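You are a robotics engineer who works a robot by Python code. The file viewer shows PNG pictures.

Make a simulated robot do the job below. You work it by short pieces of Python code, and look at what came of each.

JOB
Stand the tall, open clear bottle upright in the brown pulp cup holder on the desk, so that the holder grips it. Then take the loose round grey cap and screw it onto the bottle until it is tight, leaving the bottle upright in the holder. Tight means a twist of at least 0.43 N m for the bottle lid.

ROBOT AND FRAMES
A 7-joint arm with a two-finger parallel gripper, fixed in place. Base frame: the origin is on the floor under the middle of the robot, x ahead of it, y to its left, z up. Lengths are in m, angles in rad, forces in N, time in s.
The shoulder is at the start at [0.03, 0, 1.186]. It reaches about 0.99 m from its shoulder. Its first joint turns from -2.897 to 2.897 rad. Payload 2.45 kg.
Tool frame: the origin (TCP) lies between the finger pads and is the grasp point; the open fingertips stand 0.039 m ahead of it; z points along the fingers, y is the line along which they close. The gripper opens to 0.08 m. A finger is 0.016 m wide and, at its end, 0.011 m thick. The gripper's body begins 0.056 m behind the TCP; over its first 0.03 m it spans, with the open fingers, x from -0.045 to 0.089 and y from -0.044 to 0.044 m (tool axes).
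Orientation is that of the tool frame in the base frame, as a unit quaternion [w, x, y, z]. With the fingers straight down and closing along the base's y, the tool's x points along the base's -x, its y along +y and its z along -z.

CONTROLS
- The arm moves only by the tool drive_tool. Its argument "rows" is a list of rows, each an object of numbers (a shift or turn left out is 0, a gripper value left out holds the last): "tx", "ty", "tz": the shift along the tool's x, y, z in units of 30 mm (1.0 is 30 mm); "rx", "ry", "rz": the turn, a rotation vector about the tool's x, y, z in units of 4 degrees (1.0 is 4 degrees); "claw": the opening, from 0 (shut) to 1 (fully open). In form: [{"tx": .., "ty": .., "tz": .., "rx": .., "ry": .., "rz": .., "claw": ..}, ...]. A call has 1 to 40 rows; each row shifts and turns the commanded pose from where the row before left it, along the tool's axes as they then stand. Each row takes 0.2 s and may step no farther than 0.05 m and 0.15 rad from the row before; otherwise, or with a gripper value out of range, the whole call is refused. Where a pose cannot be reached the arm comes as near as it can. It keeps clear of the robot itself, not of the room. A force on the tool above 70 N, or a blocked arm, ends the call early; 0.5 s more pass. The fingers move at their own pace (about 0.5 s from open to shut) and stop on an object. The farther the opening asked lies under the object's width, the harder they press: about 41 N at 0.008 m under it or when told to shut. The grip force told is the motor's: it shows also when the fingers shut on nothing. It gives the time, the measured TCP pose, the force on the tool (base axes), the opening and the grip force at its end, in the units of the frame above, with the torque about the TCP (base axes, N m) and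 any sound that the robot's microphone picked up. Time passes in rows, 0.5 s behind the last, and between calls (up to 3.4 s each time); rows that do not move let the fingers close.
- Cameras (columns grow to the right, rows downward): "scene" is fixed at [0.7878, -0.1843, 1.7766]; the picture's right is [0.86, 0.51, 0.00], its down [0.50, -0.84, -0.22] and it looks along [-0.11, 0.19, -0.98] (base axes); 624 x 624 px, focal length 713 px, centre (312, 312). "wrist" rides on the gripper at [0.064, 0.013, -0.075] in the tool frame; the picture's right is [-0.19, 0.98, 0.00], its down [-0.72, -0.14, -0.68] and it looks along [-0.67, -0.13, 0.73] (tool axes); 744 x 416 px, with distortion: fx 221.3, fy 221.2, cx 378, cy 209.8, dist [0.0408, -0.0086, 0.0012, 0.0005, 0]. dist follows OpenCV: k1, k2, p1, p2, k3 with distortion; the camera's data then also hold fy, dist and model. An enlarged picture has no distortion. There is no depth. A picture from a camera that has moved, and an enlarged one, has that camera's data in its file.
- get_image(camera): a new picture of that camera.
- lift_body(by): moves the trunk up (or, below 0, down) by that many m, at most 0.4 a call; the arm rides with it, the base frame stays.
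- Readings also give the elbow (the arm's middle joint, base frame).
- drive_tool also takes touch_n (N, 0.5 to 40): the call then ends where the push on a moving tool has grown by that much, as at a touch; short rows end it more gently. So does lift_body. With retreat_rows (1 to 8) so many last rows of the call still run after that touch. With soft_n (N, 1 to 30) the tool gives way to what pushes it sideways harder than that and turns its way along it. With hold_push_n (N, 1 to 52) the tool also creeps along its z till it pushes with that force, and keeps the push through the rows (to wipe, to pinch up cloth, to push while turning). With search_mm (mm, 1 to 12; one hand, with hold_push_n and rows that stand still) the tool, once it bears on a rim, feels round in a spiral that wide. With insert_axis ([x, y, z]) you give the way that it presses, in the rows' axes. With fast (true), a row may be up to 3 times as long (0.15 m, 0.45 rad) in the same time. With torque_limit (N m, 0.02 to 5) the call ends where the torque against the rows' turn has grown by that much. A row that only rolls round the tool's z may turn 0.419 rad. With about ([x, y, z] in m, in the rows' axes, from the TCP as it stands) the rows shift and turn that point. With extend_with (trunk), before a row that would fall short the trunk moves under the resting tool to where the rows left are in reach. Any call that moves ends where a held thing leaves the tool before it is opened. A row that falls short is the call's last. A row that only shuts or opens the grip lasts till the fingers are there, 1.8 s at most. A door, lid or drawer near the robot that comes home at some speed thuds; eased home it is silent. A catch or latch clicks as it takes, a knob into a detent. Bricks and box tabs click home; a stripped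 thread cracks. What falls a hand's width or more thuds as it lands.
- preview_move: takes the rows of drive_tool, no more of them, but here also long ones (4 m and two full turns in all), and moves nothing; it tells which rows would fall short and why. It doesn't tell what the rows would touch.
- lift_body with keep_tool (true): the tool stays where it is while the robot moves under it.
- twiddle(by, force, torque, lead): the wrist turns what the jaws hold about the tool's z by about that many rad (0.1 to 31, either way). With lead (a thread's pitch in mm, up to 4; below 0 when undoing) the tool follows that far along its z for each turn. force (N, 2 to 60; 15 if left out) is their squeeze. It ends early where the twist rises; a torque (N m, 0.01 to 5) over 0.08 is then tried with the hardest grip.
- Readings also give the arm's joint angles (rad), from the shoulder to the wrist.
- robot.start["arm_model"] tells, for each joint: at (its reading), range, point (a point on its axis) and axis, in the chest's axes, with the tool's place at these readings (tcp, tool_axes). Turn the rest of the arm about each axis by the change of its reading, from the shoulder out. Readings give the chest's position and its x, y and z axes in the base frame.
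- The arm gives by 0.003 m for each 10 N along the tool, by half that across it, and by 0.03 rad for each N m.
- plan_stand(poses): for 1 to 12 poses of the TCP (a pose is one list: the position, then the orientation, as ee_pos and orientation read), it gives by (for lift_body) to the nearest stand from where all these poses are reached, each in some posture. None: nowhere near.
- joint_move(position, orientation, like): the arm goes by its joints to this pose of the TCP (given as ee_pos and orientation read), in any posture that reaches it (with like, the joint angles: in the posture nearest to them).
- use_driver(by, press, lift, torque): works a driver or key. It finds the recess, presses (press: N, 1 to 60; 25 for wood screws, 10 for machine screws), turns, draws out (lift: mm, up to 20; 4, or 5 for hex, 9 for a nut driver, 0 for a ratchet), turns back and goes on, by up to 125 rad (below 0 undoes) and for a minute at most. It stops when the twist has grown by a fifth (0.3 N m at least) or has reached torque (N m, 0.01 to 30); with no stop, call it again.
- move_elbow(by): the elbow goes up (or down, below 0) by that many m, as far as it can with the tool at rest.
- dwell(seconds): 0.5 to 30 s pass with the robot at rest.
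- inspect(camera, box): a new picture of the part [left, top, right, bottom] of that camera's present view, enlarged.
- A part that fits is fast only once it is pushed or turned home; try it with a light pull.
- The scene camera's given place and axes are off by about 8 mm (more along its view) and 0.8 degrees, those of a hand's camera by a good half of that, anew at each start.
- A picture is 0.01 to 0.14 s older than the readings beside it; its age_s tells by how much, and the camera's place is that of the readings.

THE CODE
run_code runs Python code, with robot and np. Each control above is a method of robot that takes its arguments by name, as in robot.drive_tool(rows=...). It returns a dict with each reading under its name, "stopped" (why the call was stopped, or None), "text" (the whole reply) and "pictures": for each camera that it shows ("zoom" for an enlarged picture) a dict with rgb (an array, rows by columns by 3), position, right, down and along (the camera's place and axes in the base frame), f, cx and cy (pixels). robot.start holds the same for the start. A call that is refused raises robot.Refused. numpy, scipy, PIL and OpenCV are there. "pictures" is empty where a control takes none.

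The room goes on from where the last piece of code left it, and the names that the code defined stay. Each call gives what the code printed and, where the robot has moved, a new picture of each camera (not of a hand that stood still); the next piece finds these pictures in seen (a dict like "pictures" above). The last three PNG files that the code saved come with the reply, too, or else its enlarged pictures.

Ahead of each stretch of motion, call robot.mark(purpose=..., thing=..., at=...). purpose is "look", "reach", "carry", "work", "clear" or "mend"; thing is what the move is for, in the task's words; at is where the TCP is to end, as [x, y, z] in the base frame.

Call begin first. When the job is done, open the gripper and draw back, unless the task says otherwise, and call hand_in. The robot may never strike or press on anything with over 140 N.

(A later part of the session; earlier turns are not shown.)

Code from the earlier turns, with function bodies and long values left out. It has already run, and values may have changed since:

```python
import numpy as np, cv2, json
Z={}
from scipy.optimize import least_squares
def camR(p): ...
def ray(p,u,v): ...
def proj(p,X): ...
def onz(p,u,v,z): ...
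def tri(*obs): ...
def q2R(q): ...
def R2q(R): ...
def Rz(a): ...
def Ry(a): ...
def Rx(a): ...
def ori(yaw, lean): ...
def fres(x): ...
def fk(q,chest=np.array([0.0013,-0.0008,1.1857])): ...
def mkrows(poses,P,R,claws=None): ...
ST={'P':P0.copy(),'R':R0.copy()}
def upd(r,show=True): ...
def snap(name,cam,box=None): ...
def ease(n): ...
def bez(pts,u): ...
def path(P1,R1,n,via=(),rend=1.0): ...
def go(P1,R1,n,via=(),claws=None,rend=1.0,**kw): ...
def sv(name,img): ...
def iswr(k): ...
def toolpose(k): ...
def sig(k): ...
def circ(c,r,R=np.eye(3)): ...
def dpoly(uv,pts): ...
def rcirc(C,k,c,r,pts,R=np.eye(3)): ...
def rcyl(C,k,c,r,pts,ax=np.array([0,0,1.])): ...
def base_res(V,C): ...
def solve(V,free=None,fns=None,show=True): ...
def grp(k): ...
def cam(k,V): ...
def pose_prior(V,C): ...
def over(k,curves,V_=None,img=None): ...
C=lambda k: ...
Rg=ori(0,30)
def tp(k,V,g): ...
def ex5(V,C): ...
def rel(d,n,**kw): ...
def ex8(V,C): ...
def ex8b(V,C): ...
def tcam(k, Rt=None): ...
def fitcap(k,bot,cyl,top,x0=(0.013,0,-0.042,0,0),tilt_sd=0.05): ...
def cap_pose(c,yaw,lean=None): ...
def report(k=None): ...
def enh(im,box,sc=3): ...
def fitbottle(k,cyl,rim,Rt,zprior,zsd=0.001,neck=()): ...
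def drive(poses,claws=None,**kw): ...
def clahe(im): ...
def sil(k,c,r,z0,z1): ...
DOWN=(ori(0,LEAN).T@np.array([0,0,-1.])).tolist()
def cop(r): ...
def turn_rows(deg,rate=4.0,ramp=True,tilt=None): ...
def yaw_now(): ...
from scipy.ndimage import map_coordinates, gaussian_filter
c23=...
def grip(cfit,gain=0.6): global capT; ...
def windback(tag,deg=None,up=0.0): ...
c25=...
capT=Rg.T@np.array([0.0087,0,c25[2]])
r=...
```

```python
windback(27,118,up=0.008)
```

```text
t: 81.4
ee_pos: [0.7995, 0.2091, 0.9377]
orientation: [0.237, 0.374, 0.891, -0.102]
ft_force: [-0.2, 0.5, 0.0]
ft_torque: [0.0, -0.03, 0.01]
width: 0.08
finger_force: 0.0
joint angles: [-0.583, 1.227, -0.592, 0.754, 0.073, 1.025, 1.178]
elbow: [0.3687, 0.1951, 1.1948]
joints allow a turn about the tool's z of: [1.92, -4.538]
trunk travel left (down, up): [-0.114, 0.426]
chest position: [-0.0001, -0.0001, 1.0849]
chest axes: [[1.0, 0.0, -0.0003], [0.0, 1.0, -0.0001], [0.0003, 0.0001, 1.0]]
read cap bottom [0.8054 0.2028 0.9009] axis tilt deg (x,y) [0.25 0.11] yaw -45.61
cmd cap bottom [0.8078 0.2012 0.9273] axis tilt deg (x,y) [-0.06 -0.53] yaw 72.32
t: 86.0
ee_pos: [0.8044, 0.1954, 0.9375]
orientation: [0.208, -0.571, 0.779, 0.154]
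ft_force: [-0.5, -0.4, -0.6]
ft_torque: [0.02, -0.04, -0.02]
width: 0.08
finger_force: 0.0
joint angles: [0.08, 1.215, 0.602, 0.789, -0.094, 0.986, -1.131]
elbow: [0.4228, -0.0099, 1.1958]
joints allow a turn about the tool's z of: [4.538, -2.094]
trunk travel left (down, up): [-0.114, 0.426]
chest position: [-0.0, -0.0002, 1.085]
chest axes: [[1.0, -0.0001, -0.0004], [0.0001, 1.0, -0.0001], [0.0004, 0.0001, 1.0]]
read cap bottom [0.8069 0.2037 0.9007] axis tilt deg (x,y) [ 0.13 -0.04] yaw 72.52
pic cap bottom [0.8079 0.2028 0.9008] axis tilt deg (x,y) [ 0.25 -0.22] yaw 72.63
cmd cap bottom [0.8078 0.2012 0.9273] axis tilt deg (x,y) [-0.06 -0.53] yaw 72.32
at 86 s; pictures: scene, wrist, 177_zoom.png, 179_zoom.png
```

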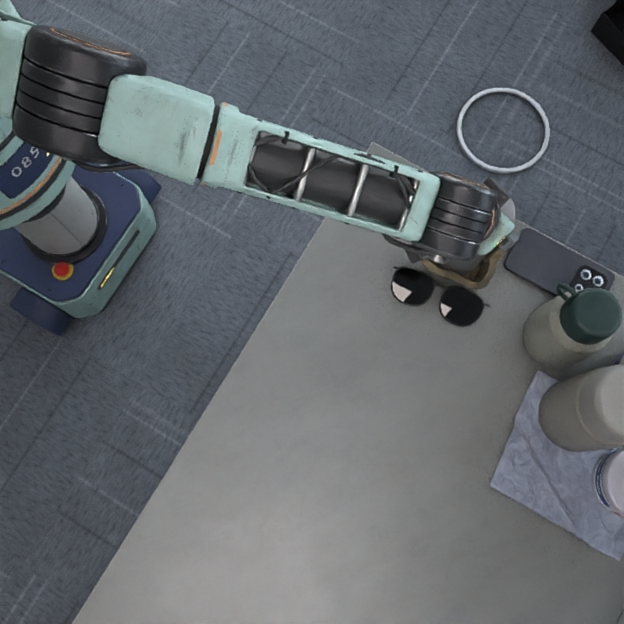

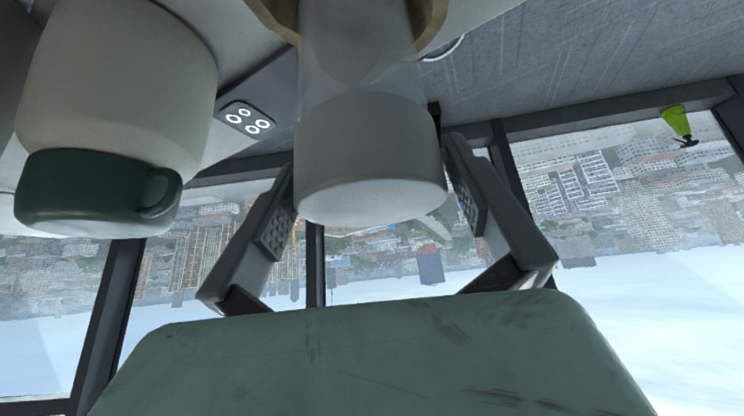

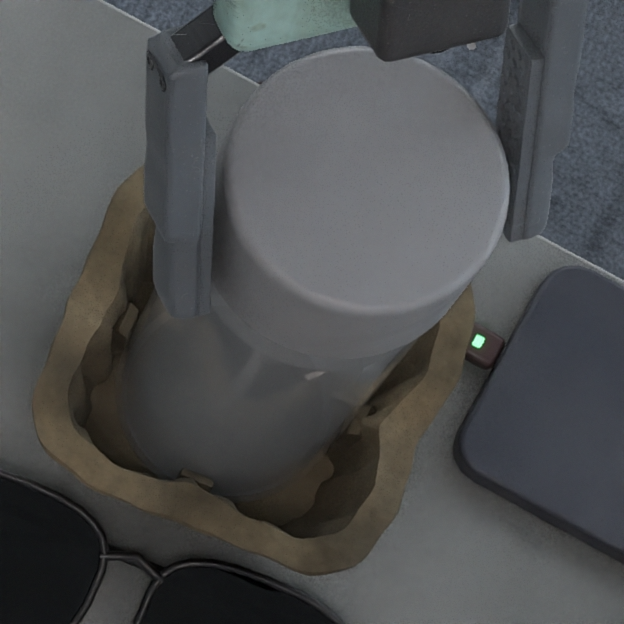

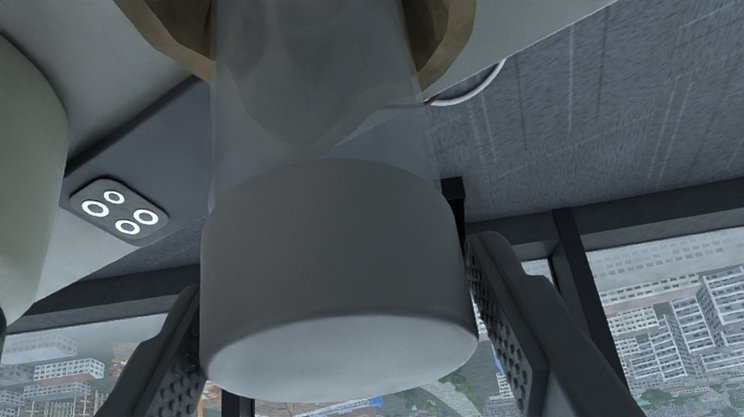

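```python
c27=fitcap('w27_c',[(203,232),(221,198),(262,173),(328,159),(383,164),(424,179),(450,204)],[(201,268),(200,345),(463,255),(477,325)],[(240,396),(310,402),(380,396),(440,379)],x0=(0.009,0,-0.036,0,0),tilt_sd=0.005)
print('cap abs',(ST['P']+toolpose('w27_c')[0])/2+ST['R']@Rg.T@c27[:3])
capT=Rg.T@np.array([0.0084,0,c27[2]])
robot.mark(purpose='work',thing='screw the grey cap onto the bottle',at=cap_pose([0.807,0.2015,0.902],-46)[0].tolist())
r=upd(robot.drive_tool(rows=[{'claw':0.0}]))
r=upd(robot.drive_tool(rows=[{},{},{}]+turn_rows(118,rate=4.5),about=capT.tolist(),hold_push_n=17,insert_axis=DOWN,torque_limit=0.25))
cop(r)
snap('w28_c','wrist',[180,0,600,235]);snap('s28_h','scene',[414,175,538,299]);report('w28_c')
```

```text
cap bottom [ 0.0084  0.0003 -0.0347] tilt deg [ 0.0584 -0.0041] res [ 0.2 -0.  -0.5  1.   0.3 -0.2 -0.6  0.2  0.3 -0.2 -0.6 -0.1 -0.5  0.5 -0.4  0.1  0.3]
cap abs [0.807  0.203  0.9028]
t: 87.5
ee_pos: [0.8044, 0.195, 0.9374]
orientation: [0.208, -0.57, 0.78, 0.154]
ft_force: [0.0, 0.3, 0.3]
mean force: [0.11, -0.15, 0.22]
ft_torque: [0.02, 0.03, 0.06]
width: 0.0732
finger_force: 40.5
joint angles: [0.082, 1.215, 0.602, 0.789, -0.094, 0.986, -1.129]
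elbow: [0.4245, -0.012, 1.1974]
joints allow a turn about the tool's z of: [4.538, -2.094]
trunk travel left (down, up): [-0.114, 0.426]
chest position: [-0.0, -0.0003, 1.085]
chest axes: [[1.0, -0.0001, -0.0005], [0.0001, 1.0, 0.0], [0.0005, 0.0, 1.0]]
t: 96.5
ee_pos: [0.7993, 0.2079, 0.9373]
orientation: [0.242, 0.37, 0.891, -0.101]
ft_force: [-0.9, -0.6, 16.6]
ft_torque: [-0.19, 0.14, 0.14]
width: 0.0732
finger_force: 41.2
joint angles: [-0.59, 1.229, -0.606, 0.766, 0.087, 1.007, 1.168]
elbow: [0.3682, 0.2028, 1.1903]
joints allow a turn about the tool's z of: [1.92, -4.538]
trunk travel left (down, up): [-0.114, 0.426]
chest position: [-0.0012, 0.0002, 1.0863]
chest axes: [[1.0, -0.0001, 0.0008], [0.0001, 1.0, 0.0002], [-0.0008, -0.0002, 1.0]]
F [-0.9 -0.6 16.6] T about cap bottom [-0.0671  0.2097  0.1492] centre of pressure [-0.0126 -0.004 ]
read cap bottom [0.8054 0.2017 0.9026] axis tilt deg (x,y) [-0.25  0.33] yaw -45.12
pic cap bottom [0.8068 0.2014 0.9015] axis tilt deg (x,y) [-0.36  0.26] yaw -44.92
cmd cap bottom [0.8077 0.2009 0.9293] axis tilt deg (x,y) [-0.06 -0.53] yaw 72.32
at 96 s; pictures: scene, wrist, 183_zoom.png, 184_zoom.png
```

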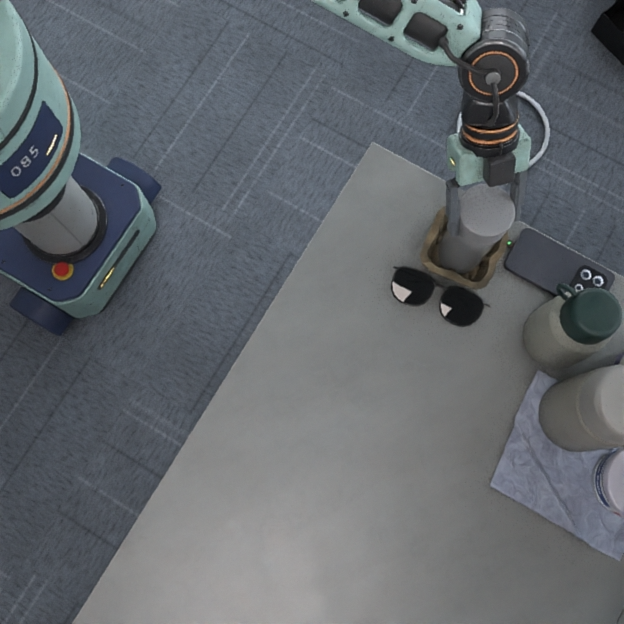

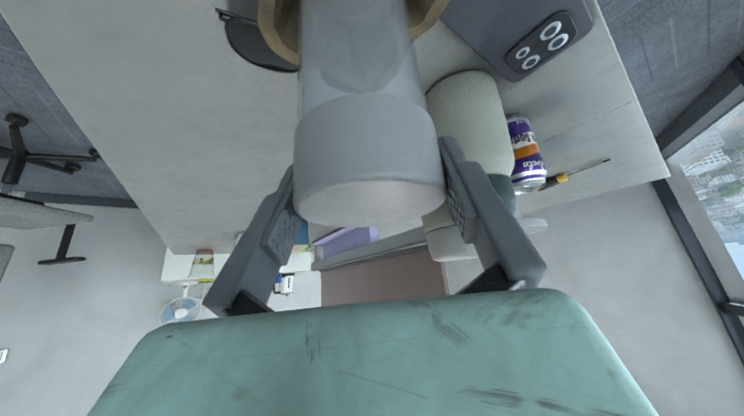

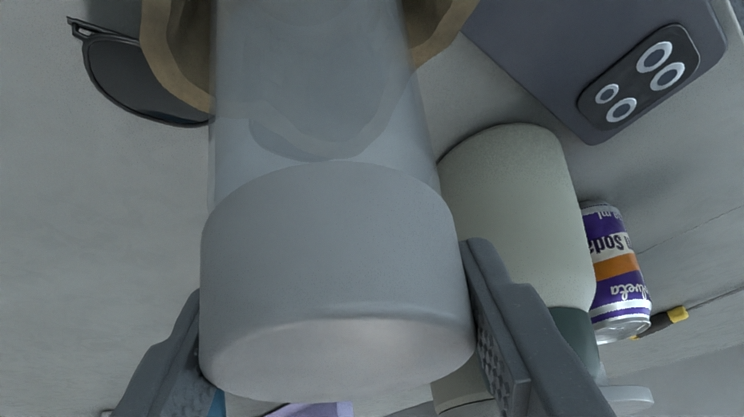

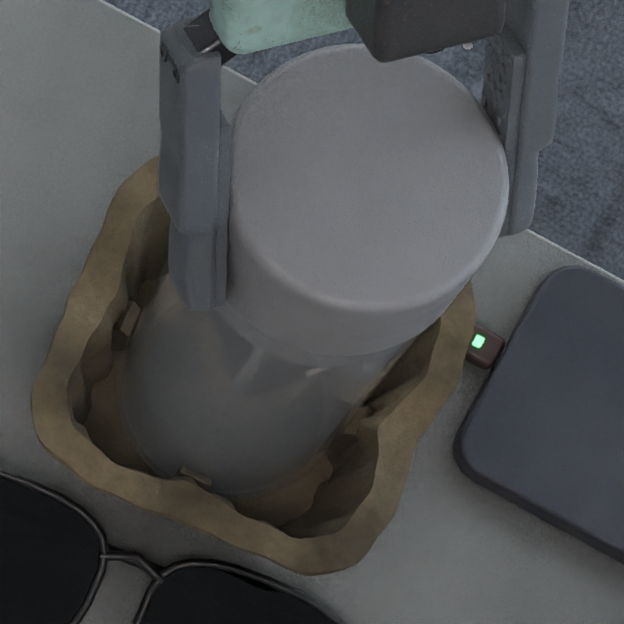

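```python
windback(29,110,up=0.010)
```

```text
t: 97.1
ee_pos: [0.802, 0.2089, 0.9375]
orientation: [0.242, 0.373, 0.89, -0.101]
ft_force: [-0.1, 0.2, 0.1]
ft_torque: [0.02, 0.01, 0.06]
width: 0.0802
finger_force: 0.1
joint angles: [-0.588, 1.232, -0.609, 0.752, 0.089, 1.019, 1.176]
elbow: [0.3692, 0.2007, 1.1892]
joints allow a turn about the tool's z of: [1.92, -4.538]
trunk travel left (down, up): [-0.114, 0.426]
chest position: [0.0008, 0.0006, 1.0859]
chest axes: [[1.0, 0.0, -0.0005], [0.0, 1.0, -0.0001], [0.0005, 0.0001, 1.0]]
read cap bottom [0.8081 0.2028 0.9028] axis tilt deg (x,y) [-0.31  0.26] yaw -45.47
cmd cap bottom [0.8077 0.2009 0.9293] axis tilt deg (x,y) [-0.06 -0.53] yaw 72.32
t: 101.2
ee_pos: [0.8019, 0.1949, 0.9384]
orientation: [0.216, -0.516, 0.817, 0.136]
ft_force: [0.0, 0.4, 0.4]
ft_torque: [0.03, 0.03, -0.01]
width: 0.0802
finger_force: 0.1
joint angles: [0.079, 1.155, 0.545, 0.899, -0.072, 0.862, -0.998]
elbow: [0.4161, -0.0103, 1.2193]
joints allow a turn about the tool's z of: [4.363, -2.269]
trunk travel left (down, up): [-0.114, 0.426]
chest position: [0.0007, 0.0006, 1.086]
chest axes: [[1.0, -0.0001, -0.0005], [0.0001, 1.0, -0.0001], [0.0005, 0.0001, 1.0]]
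read cap bottom [0.8054 0.2023 0.9036] axis tilt deg (x,y) [0.14 0.38] yaw 64.54
pic cap bottom [0.8068 0.2019 0.9032] axis tilt deg (x,y) [0.17 0.21] yaw 64.62
cmd cap bottom [0.8077 0.2009 0.9293] axis tilt deg (x,y) [-0.06 -0.53] yaw 72.32
at 101 s; pictures: scene, wrist, 187_zoom.png, 189_zoom.png
```

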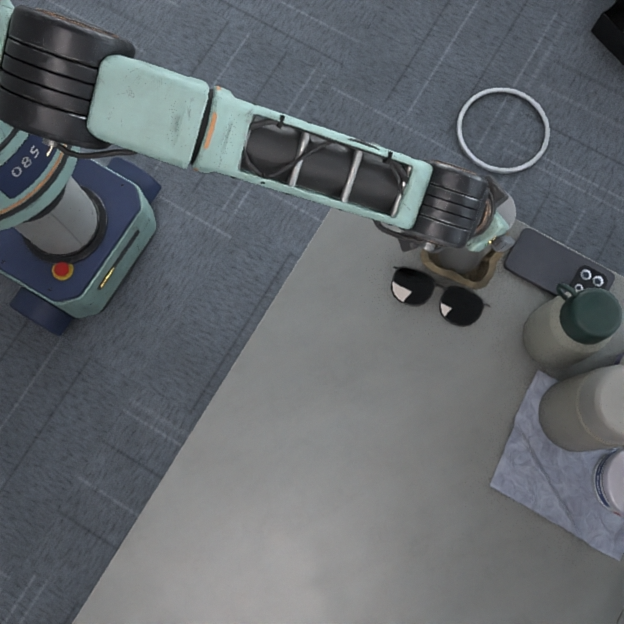

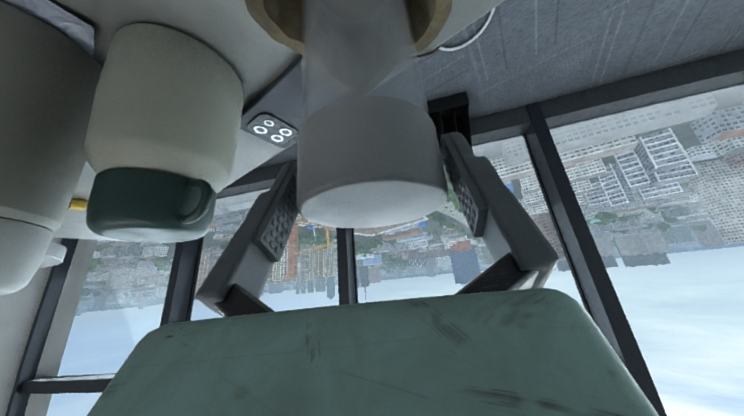

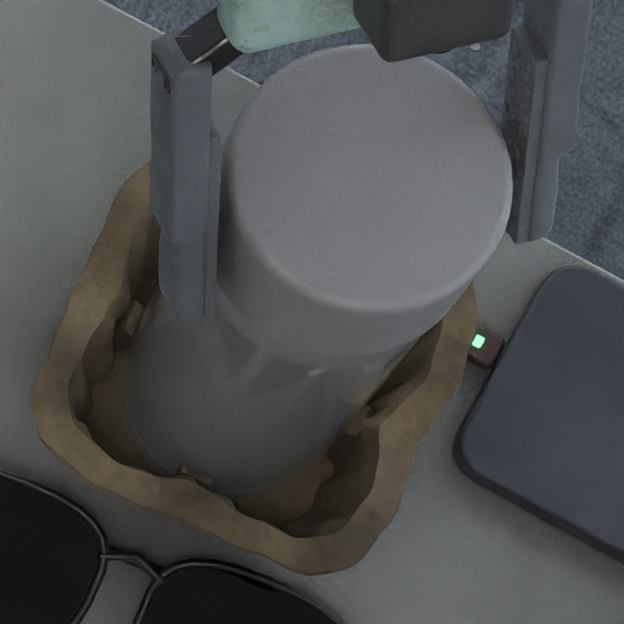

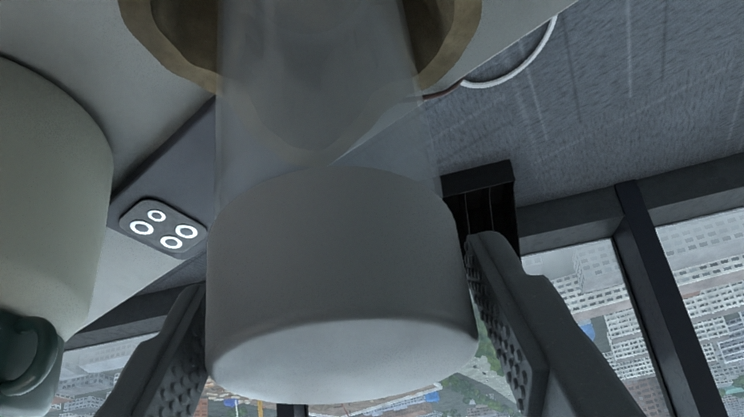

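```python
c29=fitcap('w29_c',[(208,235),(226,202),(266,177),(330,163),(385,168),(425,183),(451,208)],[(206,270),(205,348),(464,258),(478,328)],[(245,398),(312,404),(380,398),(440,381)],x0=(0.009,0,-0.036,0,0),tilt_sd=0.005)
print('cap abs',(ST['P']+toolpose('w29_c')[0])/2+ST['R']@Rg.T@c29[:3])
capT=Rg.T@np.array([0.009,0,c29[2]])
robot.mark(purpose='work',thing='screw the grey cap tight on the bottle',at=cap_pose([0.807,0.2015,0.902],20)[0].tolist())
r=upd(robot.drive_tool(rows=[{'claw':0.0}]))
r=upd(robot.drive_tool(rows=[{}]*6+turn_rows(25,rate=2.5),about=capT.tolist(),hold_push_n=30,insert_axis=DOWN,torque_limit=0.55))
cop(r)
snap('w30_c','wrist',[180,0,600,235]);snap('s30_h','scene',[414,175,538,299]);report('w30_c')
```

```text
cap bottom [ 0.0098  0.0008 -0.0346] tilt deg [ 0.0293 -0.1507] res [ 0.1 -0.5 -0.8  0.8  0.8  0.4 -0.3 -0.  -0.1 -0.6 -0.8 -0.2 -0.7  0.6  0.2  0.4  0.3]
cap abs [0.806  0.2036 0.9035]
t: 102.4
ee_pos: [0.8017, 0.1944, 0.9385]
orientation: [0.22, -0.516, 0.817, 0.135]
ft_force: [-1.0, -0.4, -0.2]
mean force: [0.03, -0.2, 0.02]
ft_torque: [0.0, 0.0, 0.02]
width: 0.0728
finger_force: 40.2
joint angles: [0.082, 1.152, 0.546, 0.911, -0.072, 0.85, -1.002]
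elbow: [0.4125, -0.0109, 1.2197]
joints allow a turn about the tool's z of: [4.363, -2.269]
trunk travel left (down, up): [-0.114, 0.426]
chest position: [0.0007, 0.0006, 1.086]
chest axes: [[1.0, -0.0001, -0.0004], [0.0001, 1.0, -0.0001], [0.0004, 0.0001, 1.0]]
t: 107.5
ee_pos: [0.8012, 0.1955, 0.9372]
orientation: [0.254, -0.329, 0.905, 0.088]
ft_force: [-0.5, -0.3, 30.8]
ft_torque: [0.01, -0.14, 0.29]
width: 0.0728
finger_force: 39.8
joint angles: [-0.012, 1.025, 0.342, 1.122, -0.026, 0.55, -0.553]
elbow: [0.3957, 0.0145, 1.2669]
joints allow a turn about the tool's z of: [4.189, -2.967]
trunk travel left (down, up): [-0.114, 0.426]
chest position: [-0.0029, 0.0005, 1.085]
chest axes: [[1.0, -0.0001, 0.002], [0.0001, 1.0, 0.0005], [-0.002, -0.0005, 1.0]]
F [-0.5 -0.3 30.8] T about cap bottom [-0.165   0.078   0.2893] centre of pressure [-0.0025 -0.0054]
read cap bottom [0.8088 0.2015 0.9028] axis tilt deg (x,y) [-1.2  -0.42] yaw 39.83
pic cap bottom [0.808  0.2002 0.9023] axis tilt deg (x,y) [-1.18 -0.6 ] yaw 39.95
cmd cap bottom [0.8079 0.2015 0.9295] axis tilt deg (x,y) [-0.06 -0.53] yaw 72.32
at 108 s; pictures: scene, wrist, 193_zoom.png, 194_zoom.png
```

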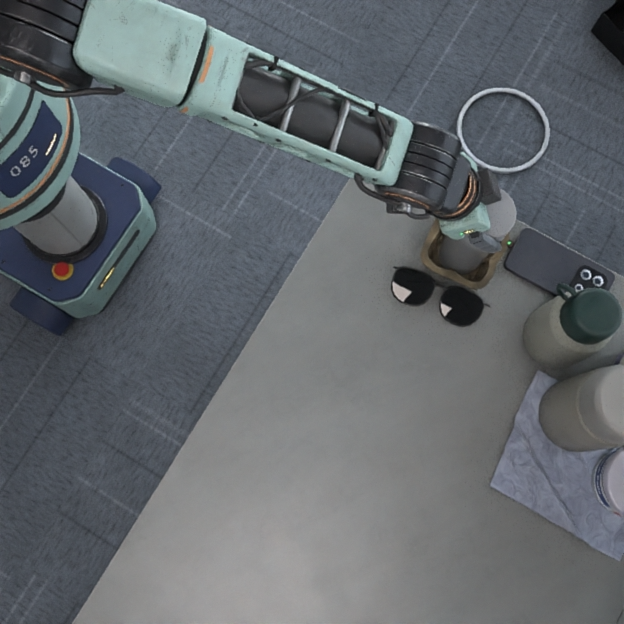

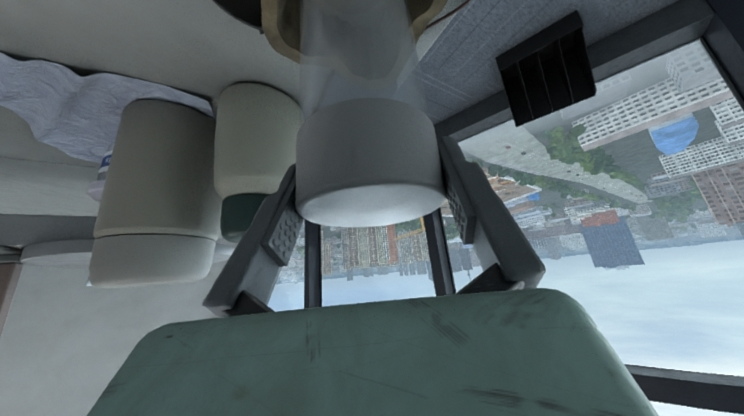

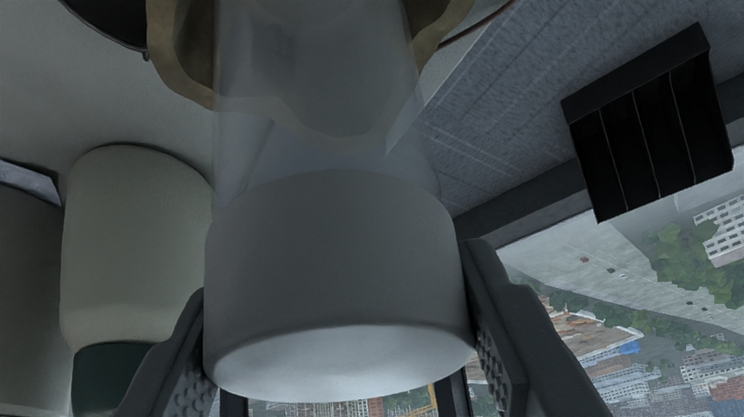

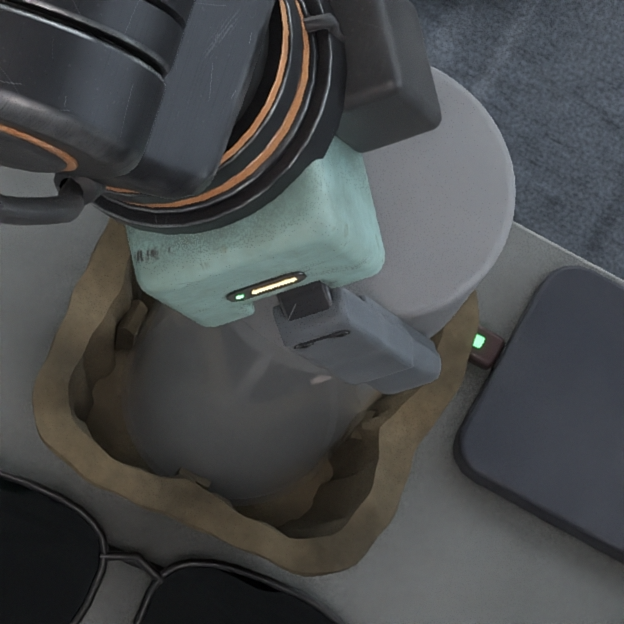

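```python
def native(k,box,sc):
    # resample picture k to a common undistorted pixel grid
    p=Z[k];f0,cx0,cy0=(221.3,378,209.8) if iswr(k) else (712.6,312,312)
    u,v=np.meshgrid(np.arange(box[0],box[2],1/sc),np.arange(box[1],box[3],1/sc))
    return cv2.remap(p['rgb'],((u-cx0)/f0*p['f']+p['cx']).astype('f4'),((v-cy0)/f0*p['f']+p['cy']).astype('f4'),cv2.INTER_CUBIC)
def lab(im,t): im=np.ascontiguousarray(im);cv2.putText(im,t,(5,18),0,0.6,(255,255,0),1);return im
ks=['w19_c','w23_c','w25_c','w27_c','w29_c','w30_c']
ims=[lab(clahe(native(k,[285,3,445,128],3)),k) for k in ks]
sv('a',np.vstack([np.hstack(ims[:3]),np.hstack(ims[3:])]))
ks=['s8_h','s20_h','s22_h','s25_h','s27_h','s29_h']
ims=[lab(clahe(cv2.resize(Z[k]['rgb'][270:520,100:420],None,fx=1.5,fy=1.5,interpolation=cv2.INTER_CUBIC)),k) for k in ks]
sv('b',np.vstack([np.hstack(ims[:3]),np.hstack(ims[3:])]))
snap('w30_n','wrist',[270,5,470,117])
sv('c',clahe(Z['w30_n']['rgb']))
```

```text
at 108 s; pictures: a.png, b.png, c.png
```

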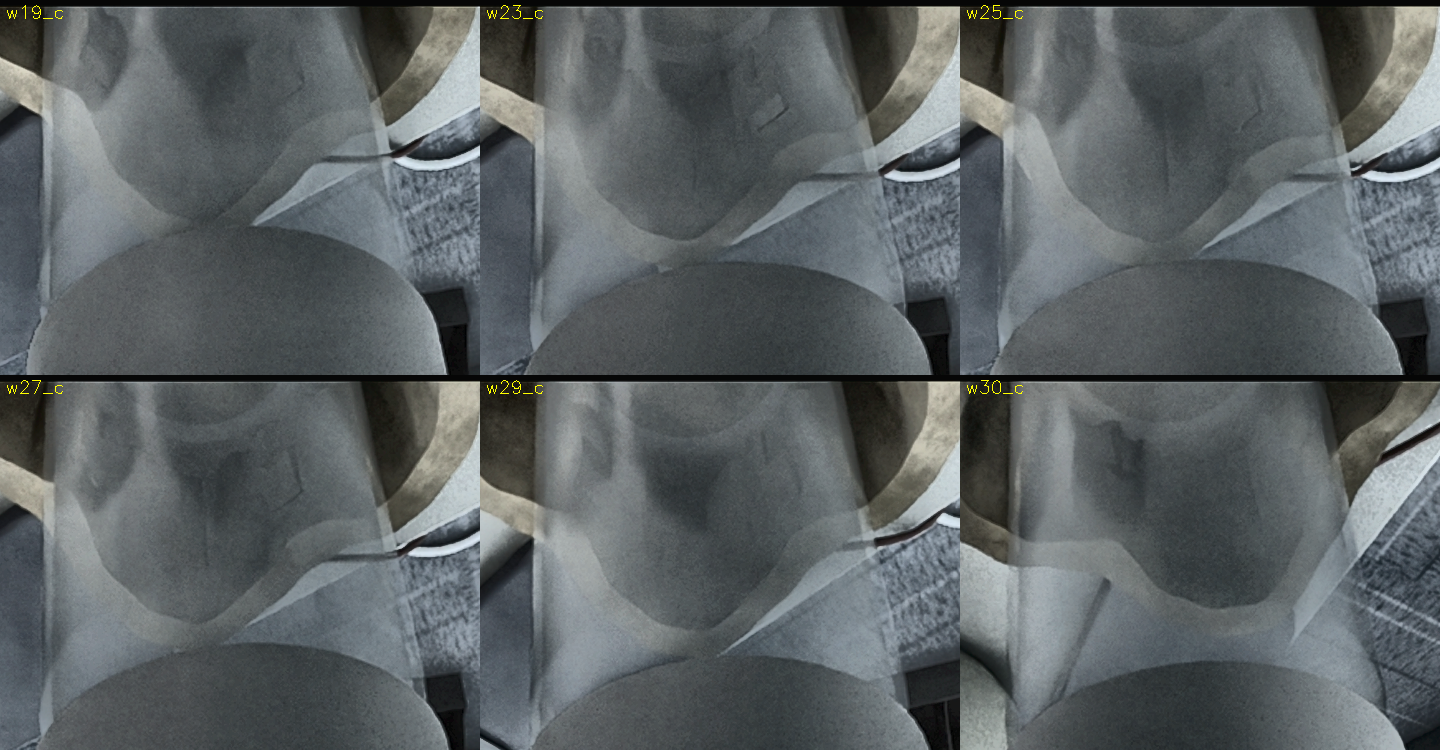

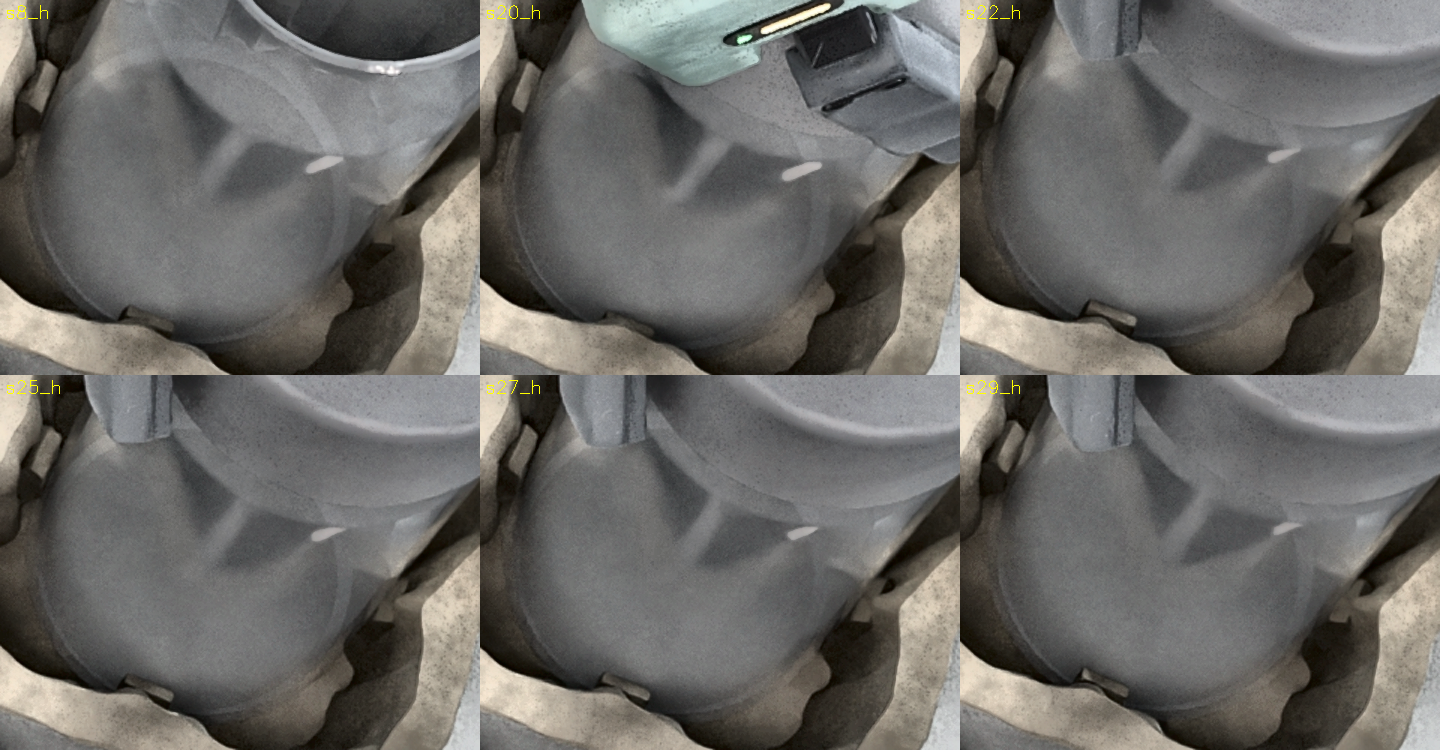

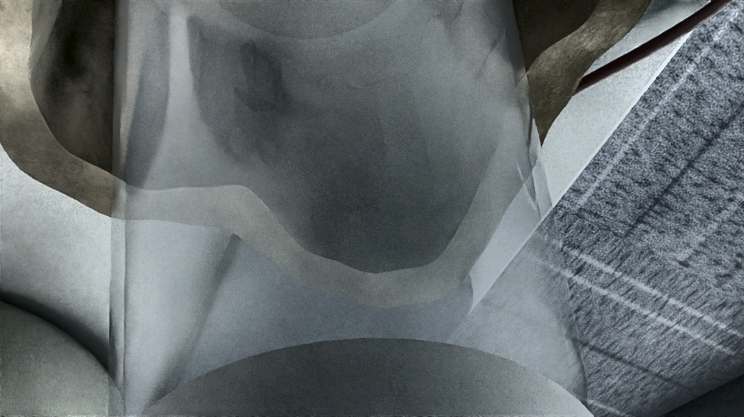

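```python
def gray(k): return gaussian_filter(Z[k]['rgb'].astype(float).mean(2),1.0)
def hl(k):
    g=gaussian_filter(Z[k]['rgb'][...,0].astype(float),0.8);w=g[360:395,295:335];t=np.median(w)+0.6*(w.max()-np.median(w));m=np.clip(w-t,0,None);yy,xx=np.mgrid[360:395,295:335]
    return np.array([(m*xx).sum(),(m*yy).sum()])/m.sum()
def edgefit(k,c,r,angs,sign,half=7):
    # edge points near the projected circle
    p=C(k);g=gray(k);cc=proj(p,c)[0];pts=[]
    for a in angs:
        q=proj(p,np.array(c)+r*np.array([[np.cos(a),np.sin(a),0],[np.cos(a+.01),np.sin(a+.01),0]]));t=q[1]-q[0];t/=np.linalg.norm(t);n=np.array([t[1],-t[0]]);n*=np.sign(n@(q[0]-cc))
        ss=np.arange(-half,half,0.25);pr=np.mean([map_coordinates(g,[q[0,1]+ss*n[1]+j*t[1],q[0,0]+ss*n[0]+j*t[0]],order=1) for j in range(-3,4)],0)
        d=sign*np.gradient(gaussian_filter(pr,2));pts.append(q[0]+ss[d.argmax()]*n)
    return np.array(pts)
for k in ['s21_h','s22_h','s24_h','s25_h','s26_h','s27_h','s28_h','s29_h']:
    c=np.array([0.807,0.2005,0.938])
    for it in range(2):
        pts=np.vstack([edgefit(k,c,0.036,np.radians(np.arange(60,100,3)),-1),edgefit(k,c,0.036,np.radians(np.arange(128,165,3)),-1),edgefit(k,c,0.036,np.radians(np.arange(-15,15,3)),-1)])
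        f=least_squares(lambda x:dpoly(proj(C(k),circ([x[0],x[1],0.938],0.036)),pts),c[:2],x_scale=0.001,loss='soft_l1');c[:2]=f.x
    front=edgefit(k,c,0.036,np.radians(np.arange(-110,-40,3)),-1)
    off=dpoly(proj(C(k),circ(c,0.036)),front)
    cc=proj(C(k),c)[0];h=hl(k);print(k,cc,h,cc-h,'rms',np.round(np.median(abs(f.fun)),2),'front',np.round(np.median(off),2),'along',round((cc-h)@np.array([1.04,-1.56])/3.5,2))
```

```text
s21_h [368.9328 172.1472] [313.4575 372.3929] [  55.4753 -200.2458] rms 0.66 front -0.23 along 105.74
s22_h [368.4846 173.5118] [312.5937 373.1149] [  55.8908 -199.6031] rms 0.53 front 0.27 along 105.57
s24_h [368.0936 170.1411] [315.1751 369.831 ] [  52.9185 -199.69  ] rms 0.73 front -0.49 along 104.73
s25_h [370.4907 177.2486] [317.2642 374.9437] [  53.2265 -197.695 ] rms 0.46 front -1.35 along 103.93
s26_h [367.4145 175.2527] [315.8485 373.0105] [  51.5661 -197.7578] rms 0.43 front -0.99 along 103.47
s27_h [365.8776 179.1023] [314.9671 374.1031] [  50.9105 -195.0008] rms 0.31 front -0.25 along 102.04
s28_h [365.7917 175.8491] [313.8597 370.8697] [  51.9319 -195.0205] rms 0.52 front -0.49 along 102.35
s29_h [369.3629 176.5689] [315.7683 371.4781] [  53.5946 -194.9091] rms 0.48 front -1.1 along 102.8
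at 108 s; pictures: none, as the robot has not moved
```

```python
r=upd(robot.drive_tool(rows=turn_rows(22,rate=2.5),about=capT.tolist(),hold_push_n=31,insert_axis=DOWN,torque_limit=0.3))
cop(r)
snap('w31_c','wrist',[180,0,600,235]);snap('s31_h','scene',[414,175,538,299]);report('w31_c')
```

```text
t: 109.9
ee_pos: [0.7987, 0.1998, 0.9368]
orientation: [0.265, -0.153, 0.951, 0.041]
ft_force: [-2.4, 1.3, 30.2]
ft_torque: [-0.04, -0.23, 0.36]
width: 0.0728
finger_force: 39.6
joint angles: [-0.222, 0.969, 0.042, 1.185, 0.012, 0.447, -0.093]
elbow: [0.3781, 0.0823, 1.2819]
joints allow a turn about the tool's z of: [3.665, -3.491]
trunk travel left (down, up): [-0.114, 0.426]
chest position: [-0.0029, 0.0007, 1.085]
chest axes: [[1.0, -0.0001, 0.002], [0.0001, 1.0, 0.0003], [-0.002, -0.0003, 1.0]]
F [-2.4  1.3 30.2] T about cap bottom [-0.173  -0.0342  0.341 ] centre of pressure [ 0.0011 -0.0057]
read cap bottom [0.8079 0.2027 0.9024] axis tilt deg (x,y) [-1.11 -0.18] yaw 18.23
pic cap bottom [0.8086 0.2024 0.9018] axis tilt deg (x,y) [-1.15 -0.28] yaw 18.41
cmd cap bottom [0.8079 0.2015 0.9295] axis tilt deg (x,y) [-0.06 -0.53] yaw 72.32
at 110 s; pictures: scene, wrist, 198_zoom.png, 199_zoom.png
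```

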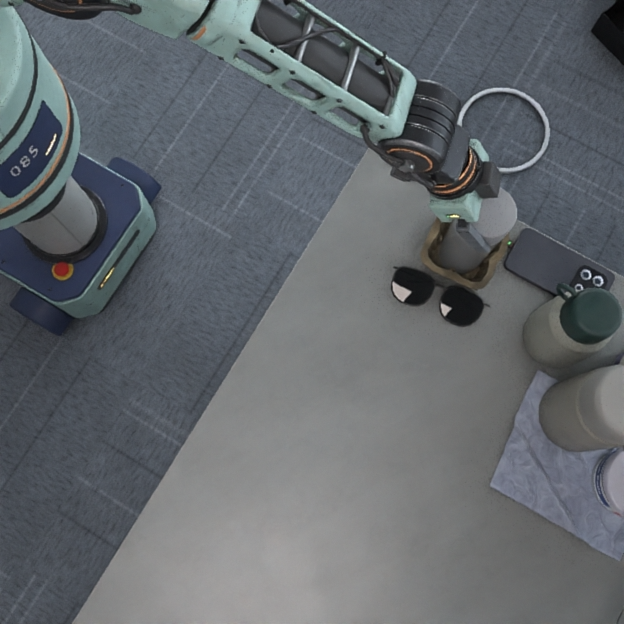

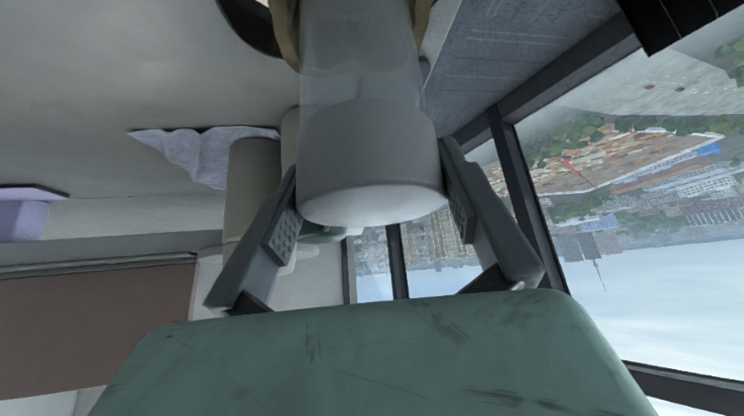

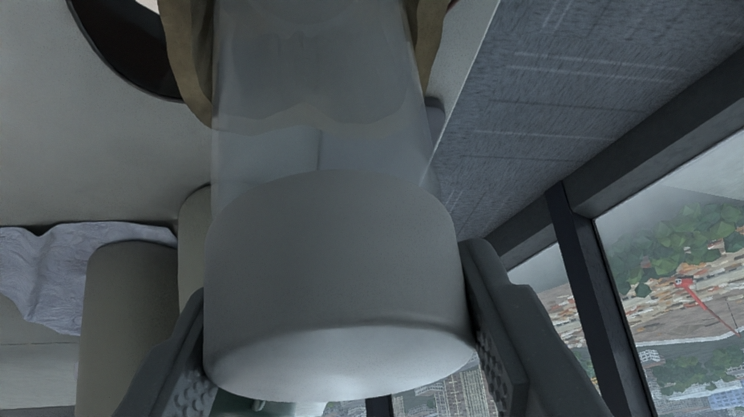

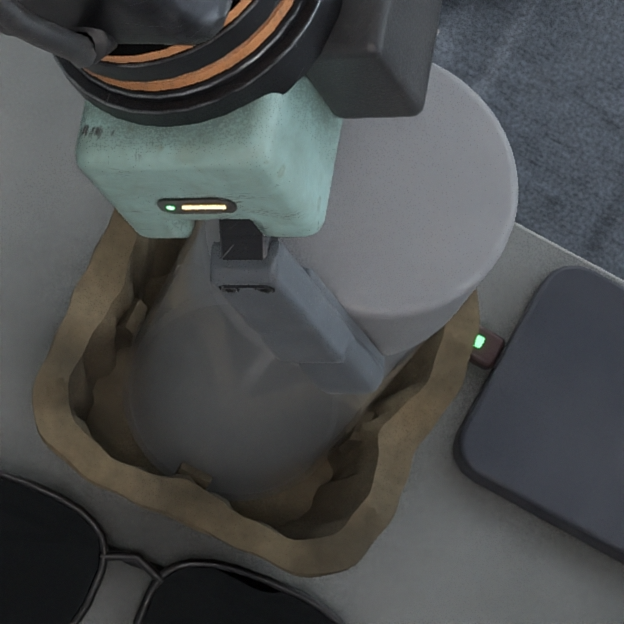

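```python
pre=rel([-0.0012,0,0],4);v=ST['R'].T@np.array([0,0.5,0])/4/4
for row in pre: row.update(rx=float(v[0]),ry=float(v[1]),rz=float(v[2]))
r=upd(robot.drive_tool(rows=pre,about=capT.tolist(),hold_push_n=42,insert_axis=DOWN));cop(r)
if not r['stopped']:
    r=upd(robot.drive_tool(rows=turn_rows(28,rate=2.5),about=capT.tolist(),hold_push_n=42,insert_axis=DOWN,torque_limit=0.3))
    cop(r)
snap('w32_c','wrist',[180,0,600,235]);snap('s32_h','scene',[414,175,538,299]);report('w32_c')
```

```text
t: 110.8
ee_pos: [0.7984, 0.2, 0.9358]
orientation: [0.27, -0.149, 0.951, 0.04]
ft_force: [-1.6, 1.2, 40.7]
ft_torque: [-0.06, -0.23, 0.14]
width: 0.0728
finger_force: 39.1
joint angles: [-0.229, 0.967, 0.033, 1.192, 0.012, 0.435, -0.082]
elbow: [0.3736, 0.0822, 1.284]
joints allow a turn about the tool's z of: [3.665, -3.491]
trunk travel left (down, up): [-0.114, 0.426]
chest position: [-0.0011, -0.001, 1.0867]
chest axes: [[1.0, -0.0001, 0.0028], [0.0001, 1.0, 0.0006], [-0.0028, -0.0006, 1.0]]
F [-1.6  1.2 40.7] T about cap bottom [-0.2194  0.1045  0.1239] centre of pressure [-0.0026 -0.0054]
t: 111.9
ee_pos: [0.8001, 0.1998, 0.9369]
orientation: [0.269, -0.132, 0.953, 0.035]
ft_force: [-1.3, -0.9, 3.3]
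ft_torque: [-0.06, 0.17, 0.0]
width: 0.0728
finger_force: 40.1
joint angles: [-0.25, 0.962, 0.003, 1.196, 0.017, 0.436, -0.038]
elbow: [0.3759, 0.089, 1.2822]
joints allow a turn about the tool's z of: [3.665, -3.665]
trunk travel left (down, up): [-0.114, 0.426]
chest position: [-0.0001, -0.0009, 1.0852]
chest axes: [[1.0, 0.0, 0.0002], [0.0, 1.0, 0.0002], [-0.0002, -0.0002, 1.0]]
stopped in row 3: the torque grew by the amount asked; the commanded pose is now the measured one
F [-1.3 -0.9  3.3] T about cap bottom [-0.0374  0.1569  0.0053] centre of pressure [-0.0475 -0.0113]
read cap bottom [0.8097 0.2023 0.9025] axis tilt deg (x,y) [-1.5  -0.17] yaw 15.7
pic cap bottom [0.8101 0.2017 0.9015] axis tilt deg (x,y) [-1.47 -0.43] yaw 15.82
cmd cap bottom [0.8079 0.2015 0.9295] axis tilt deg (x,y) [-0.06 -0.53] yaw 72.32
at 112 s; pictures: scene, wrist, 203_zoom.png, 204_zoom.png
```

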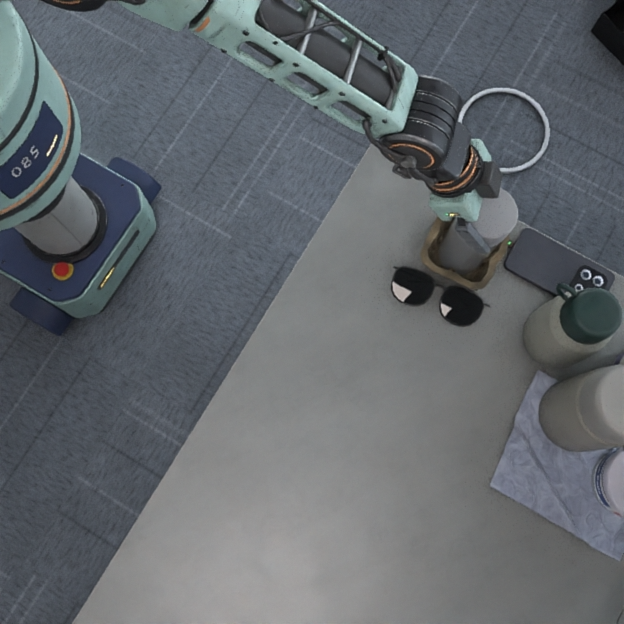

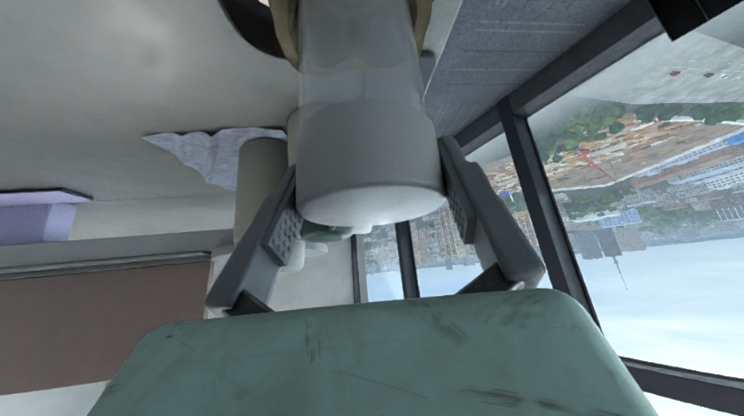

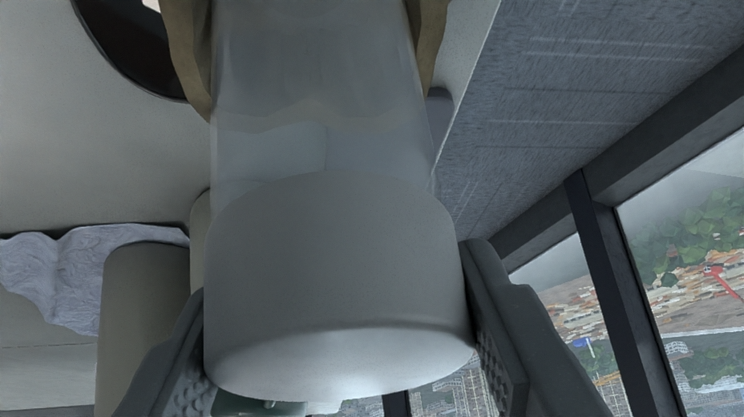

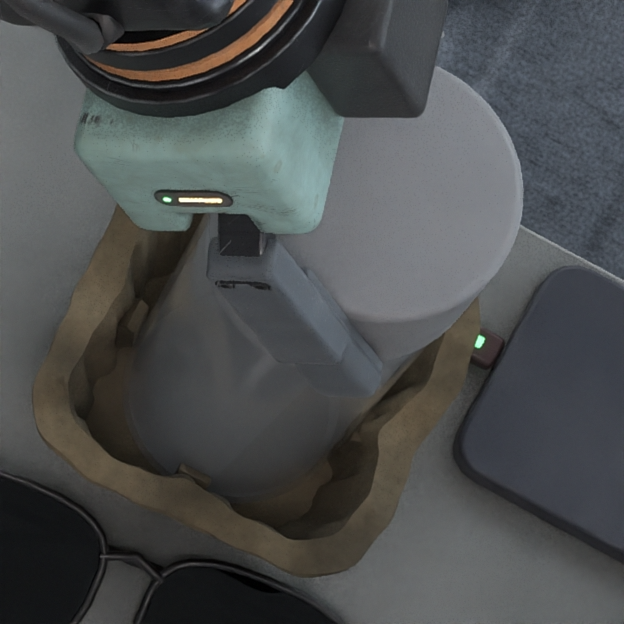

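```python
pre=rel([-0.0035,0,0],6);v=ST['R'].T@np.array([-0.4,2.2,0])/4/6
for row in pre: row.update(rx=float(v[0]),ry=float(v[1]),rz=float(v[2]))
robot.mark(purpose='work',thing='screw the grey cap tight on the bottle',at=cap_pose([0.808,0.2018,0.902],-10)[0].tolist())
r=upd(robot.drive_tool(rows=pre+[{},{}],about=capT.tolist(),hold_push_n=42,insert_axis=DOWN));cop(r);report()
T0=r['ft_torque'][2]
if not r['stopped'] and r['ft_force'][2]>33 and np.linalg.norm(r['ft_force'][:2])<6:
    r=upd(robot.drive_tool(rows=turn_rows(24,rate=2),about=capT.tolist(),hold_push_n=42,insert_axis=DOWN,torque_limit=float(0.65-T0)))
    cop(r)
snap('w33_c','wrist',[180,0,600,235]);snap('s33_h','scene',[414,175,538,299]);report('w33_c')
```

```text
t: 113.7
ee_pos: [0.7986, 0.2001, 0.9366]
orientation: [0.271, -0.133, 0.953, 0.033]
ft_force: [-1.8, -1.6, 42.1]
mean force: [-1.93, -1.92, 40.62]
ft_torque: [-0.11, -0.66, 0.0]
width: 0.0728
finger_force: 38.4
joint angles: [-0.255, 0.97, -0.002, 1.187, 0.014, 0.435, -0.033]
elbow: [0.3714, 0.0884, 1.2804]
joints allow a turn about the tool's z of: [3.665, -3.665]
trunk travel left (down, up): [-0.114, 0.426]
chest position: [-0.0029, -0.0011, 1.0862]
chest axes: [[1.0, -0.0001, 0.0029], [0.0001, 1.0, 0.0008], [-0.0029, -0.0008, 1.0]]
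F [-1.8 -1.6 42.1] T about cap bottom [-0.1566 -0.3127  0.0112] centre of pressure [ 0.0074 -0.0037]
read cap bottom [0.8083 0.2025 0.9023] axis tilt deg (x,y) [-1.75  0.05] yaw 15.74
cmd cap bottom [0.8079 0.2015 0.9295] axis tilt deg (x,y) [-0.06 -0.53] yaw 72.32
t: 117.8
ee_pos: [0.7981, 0.2045, 0.9371]
orientation: [0.271, 0.056, 0.961, -0.019]
ft_force: [-1.6, 0.0, 42.1]
ft_torque: [-0.34, -0.53, 0.46]
width: 0.0728
finger_force: 39.1
joint angles: [-0.489, 1.021, -0.333, 1.131, 0.051, 0.524, 0.461]
elbow: [0.3579, 0.1592, 1.2666]
joints allow a turn about the tool's z of: [2.967, -4.014]
trunk travel left (down, up): [-0.114, 0.426]
chest position: [-0.0029, -0.0008, 1.0861]
chest axes: [[1.0, -0.0001, 0.0028], [0.0001, 1.0, 0.0005], [-0.0028, -0.0005, 1.0]]
F [-1.6  0.  42.1] T about cap bottom [-0.282  -0.1716  0.4622] centre of pressure [ 0.0041 -0.0067]
read cap bottom [0.8079 0.2031 0.9027] axis tilt deg (x,y) [-1.47  0.53] yaw -6.77
pic cap bottom [0.8088 0.2026 0.9023] axis tilt deg (x,y) [-1.74  0.49] yaw -6.66
cmd cap bottom [0.8079 0.2015 0.9295] axis tilt deg (x,y) [-0.06 -0.53] yaw 72.32
at 118 s; pictures: scene, wrist, 208_zoom.png, 209_zoom.png
```

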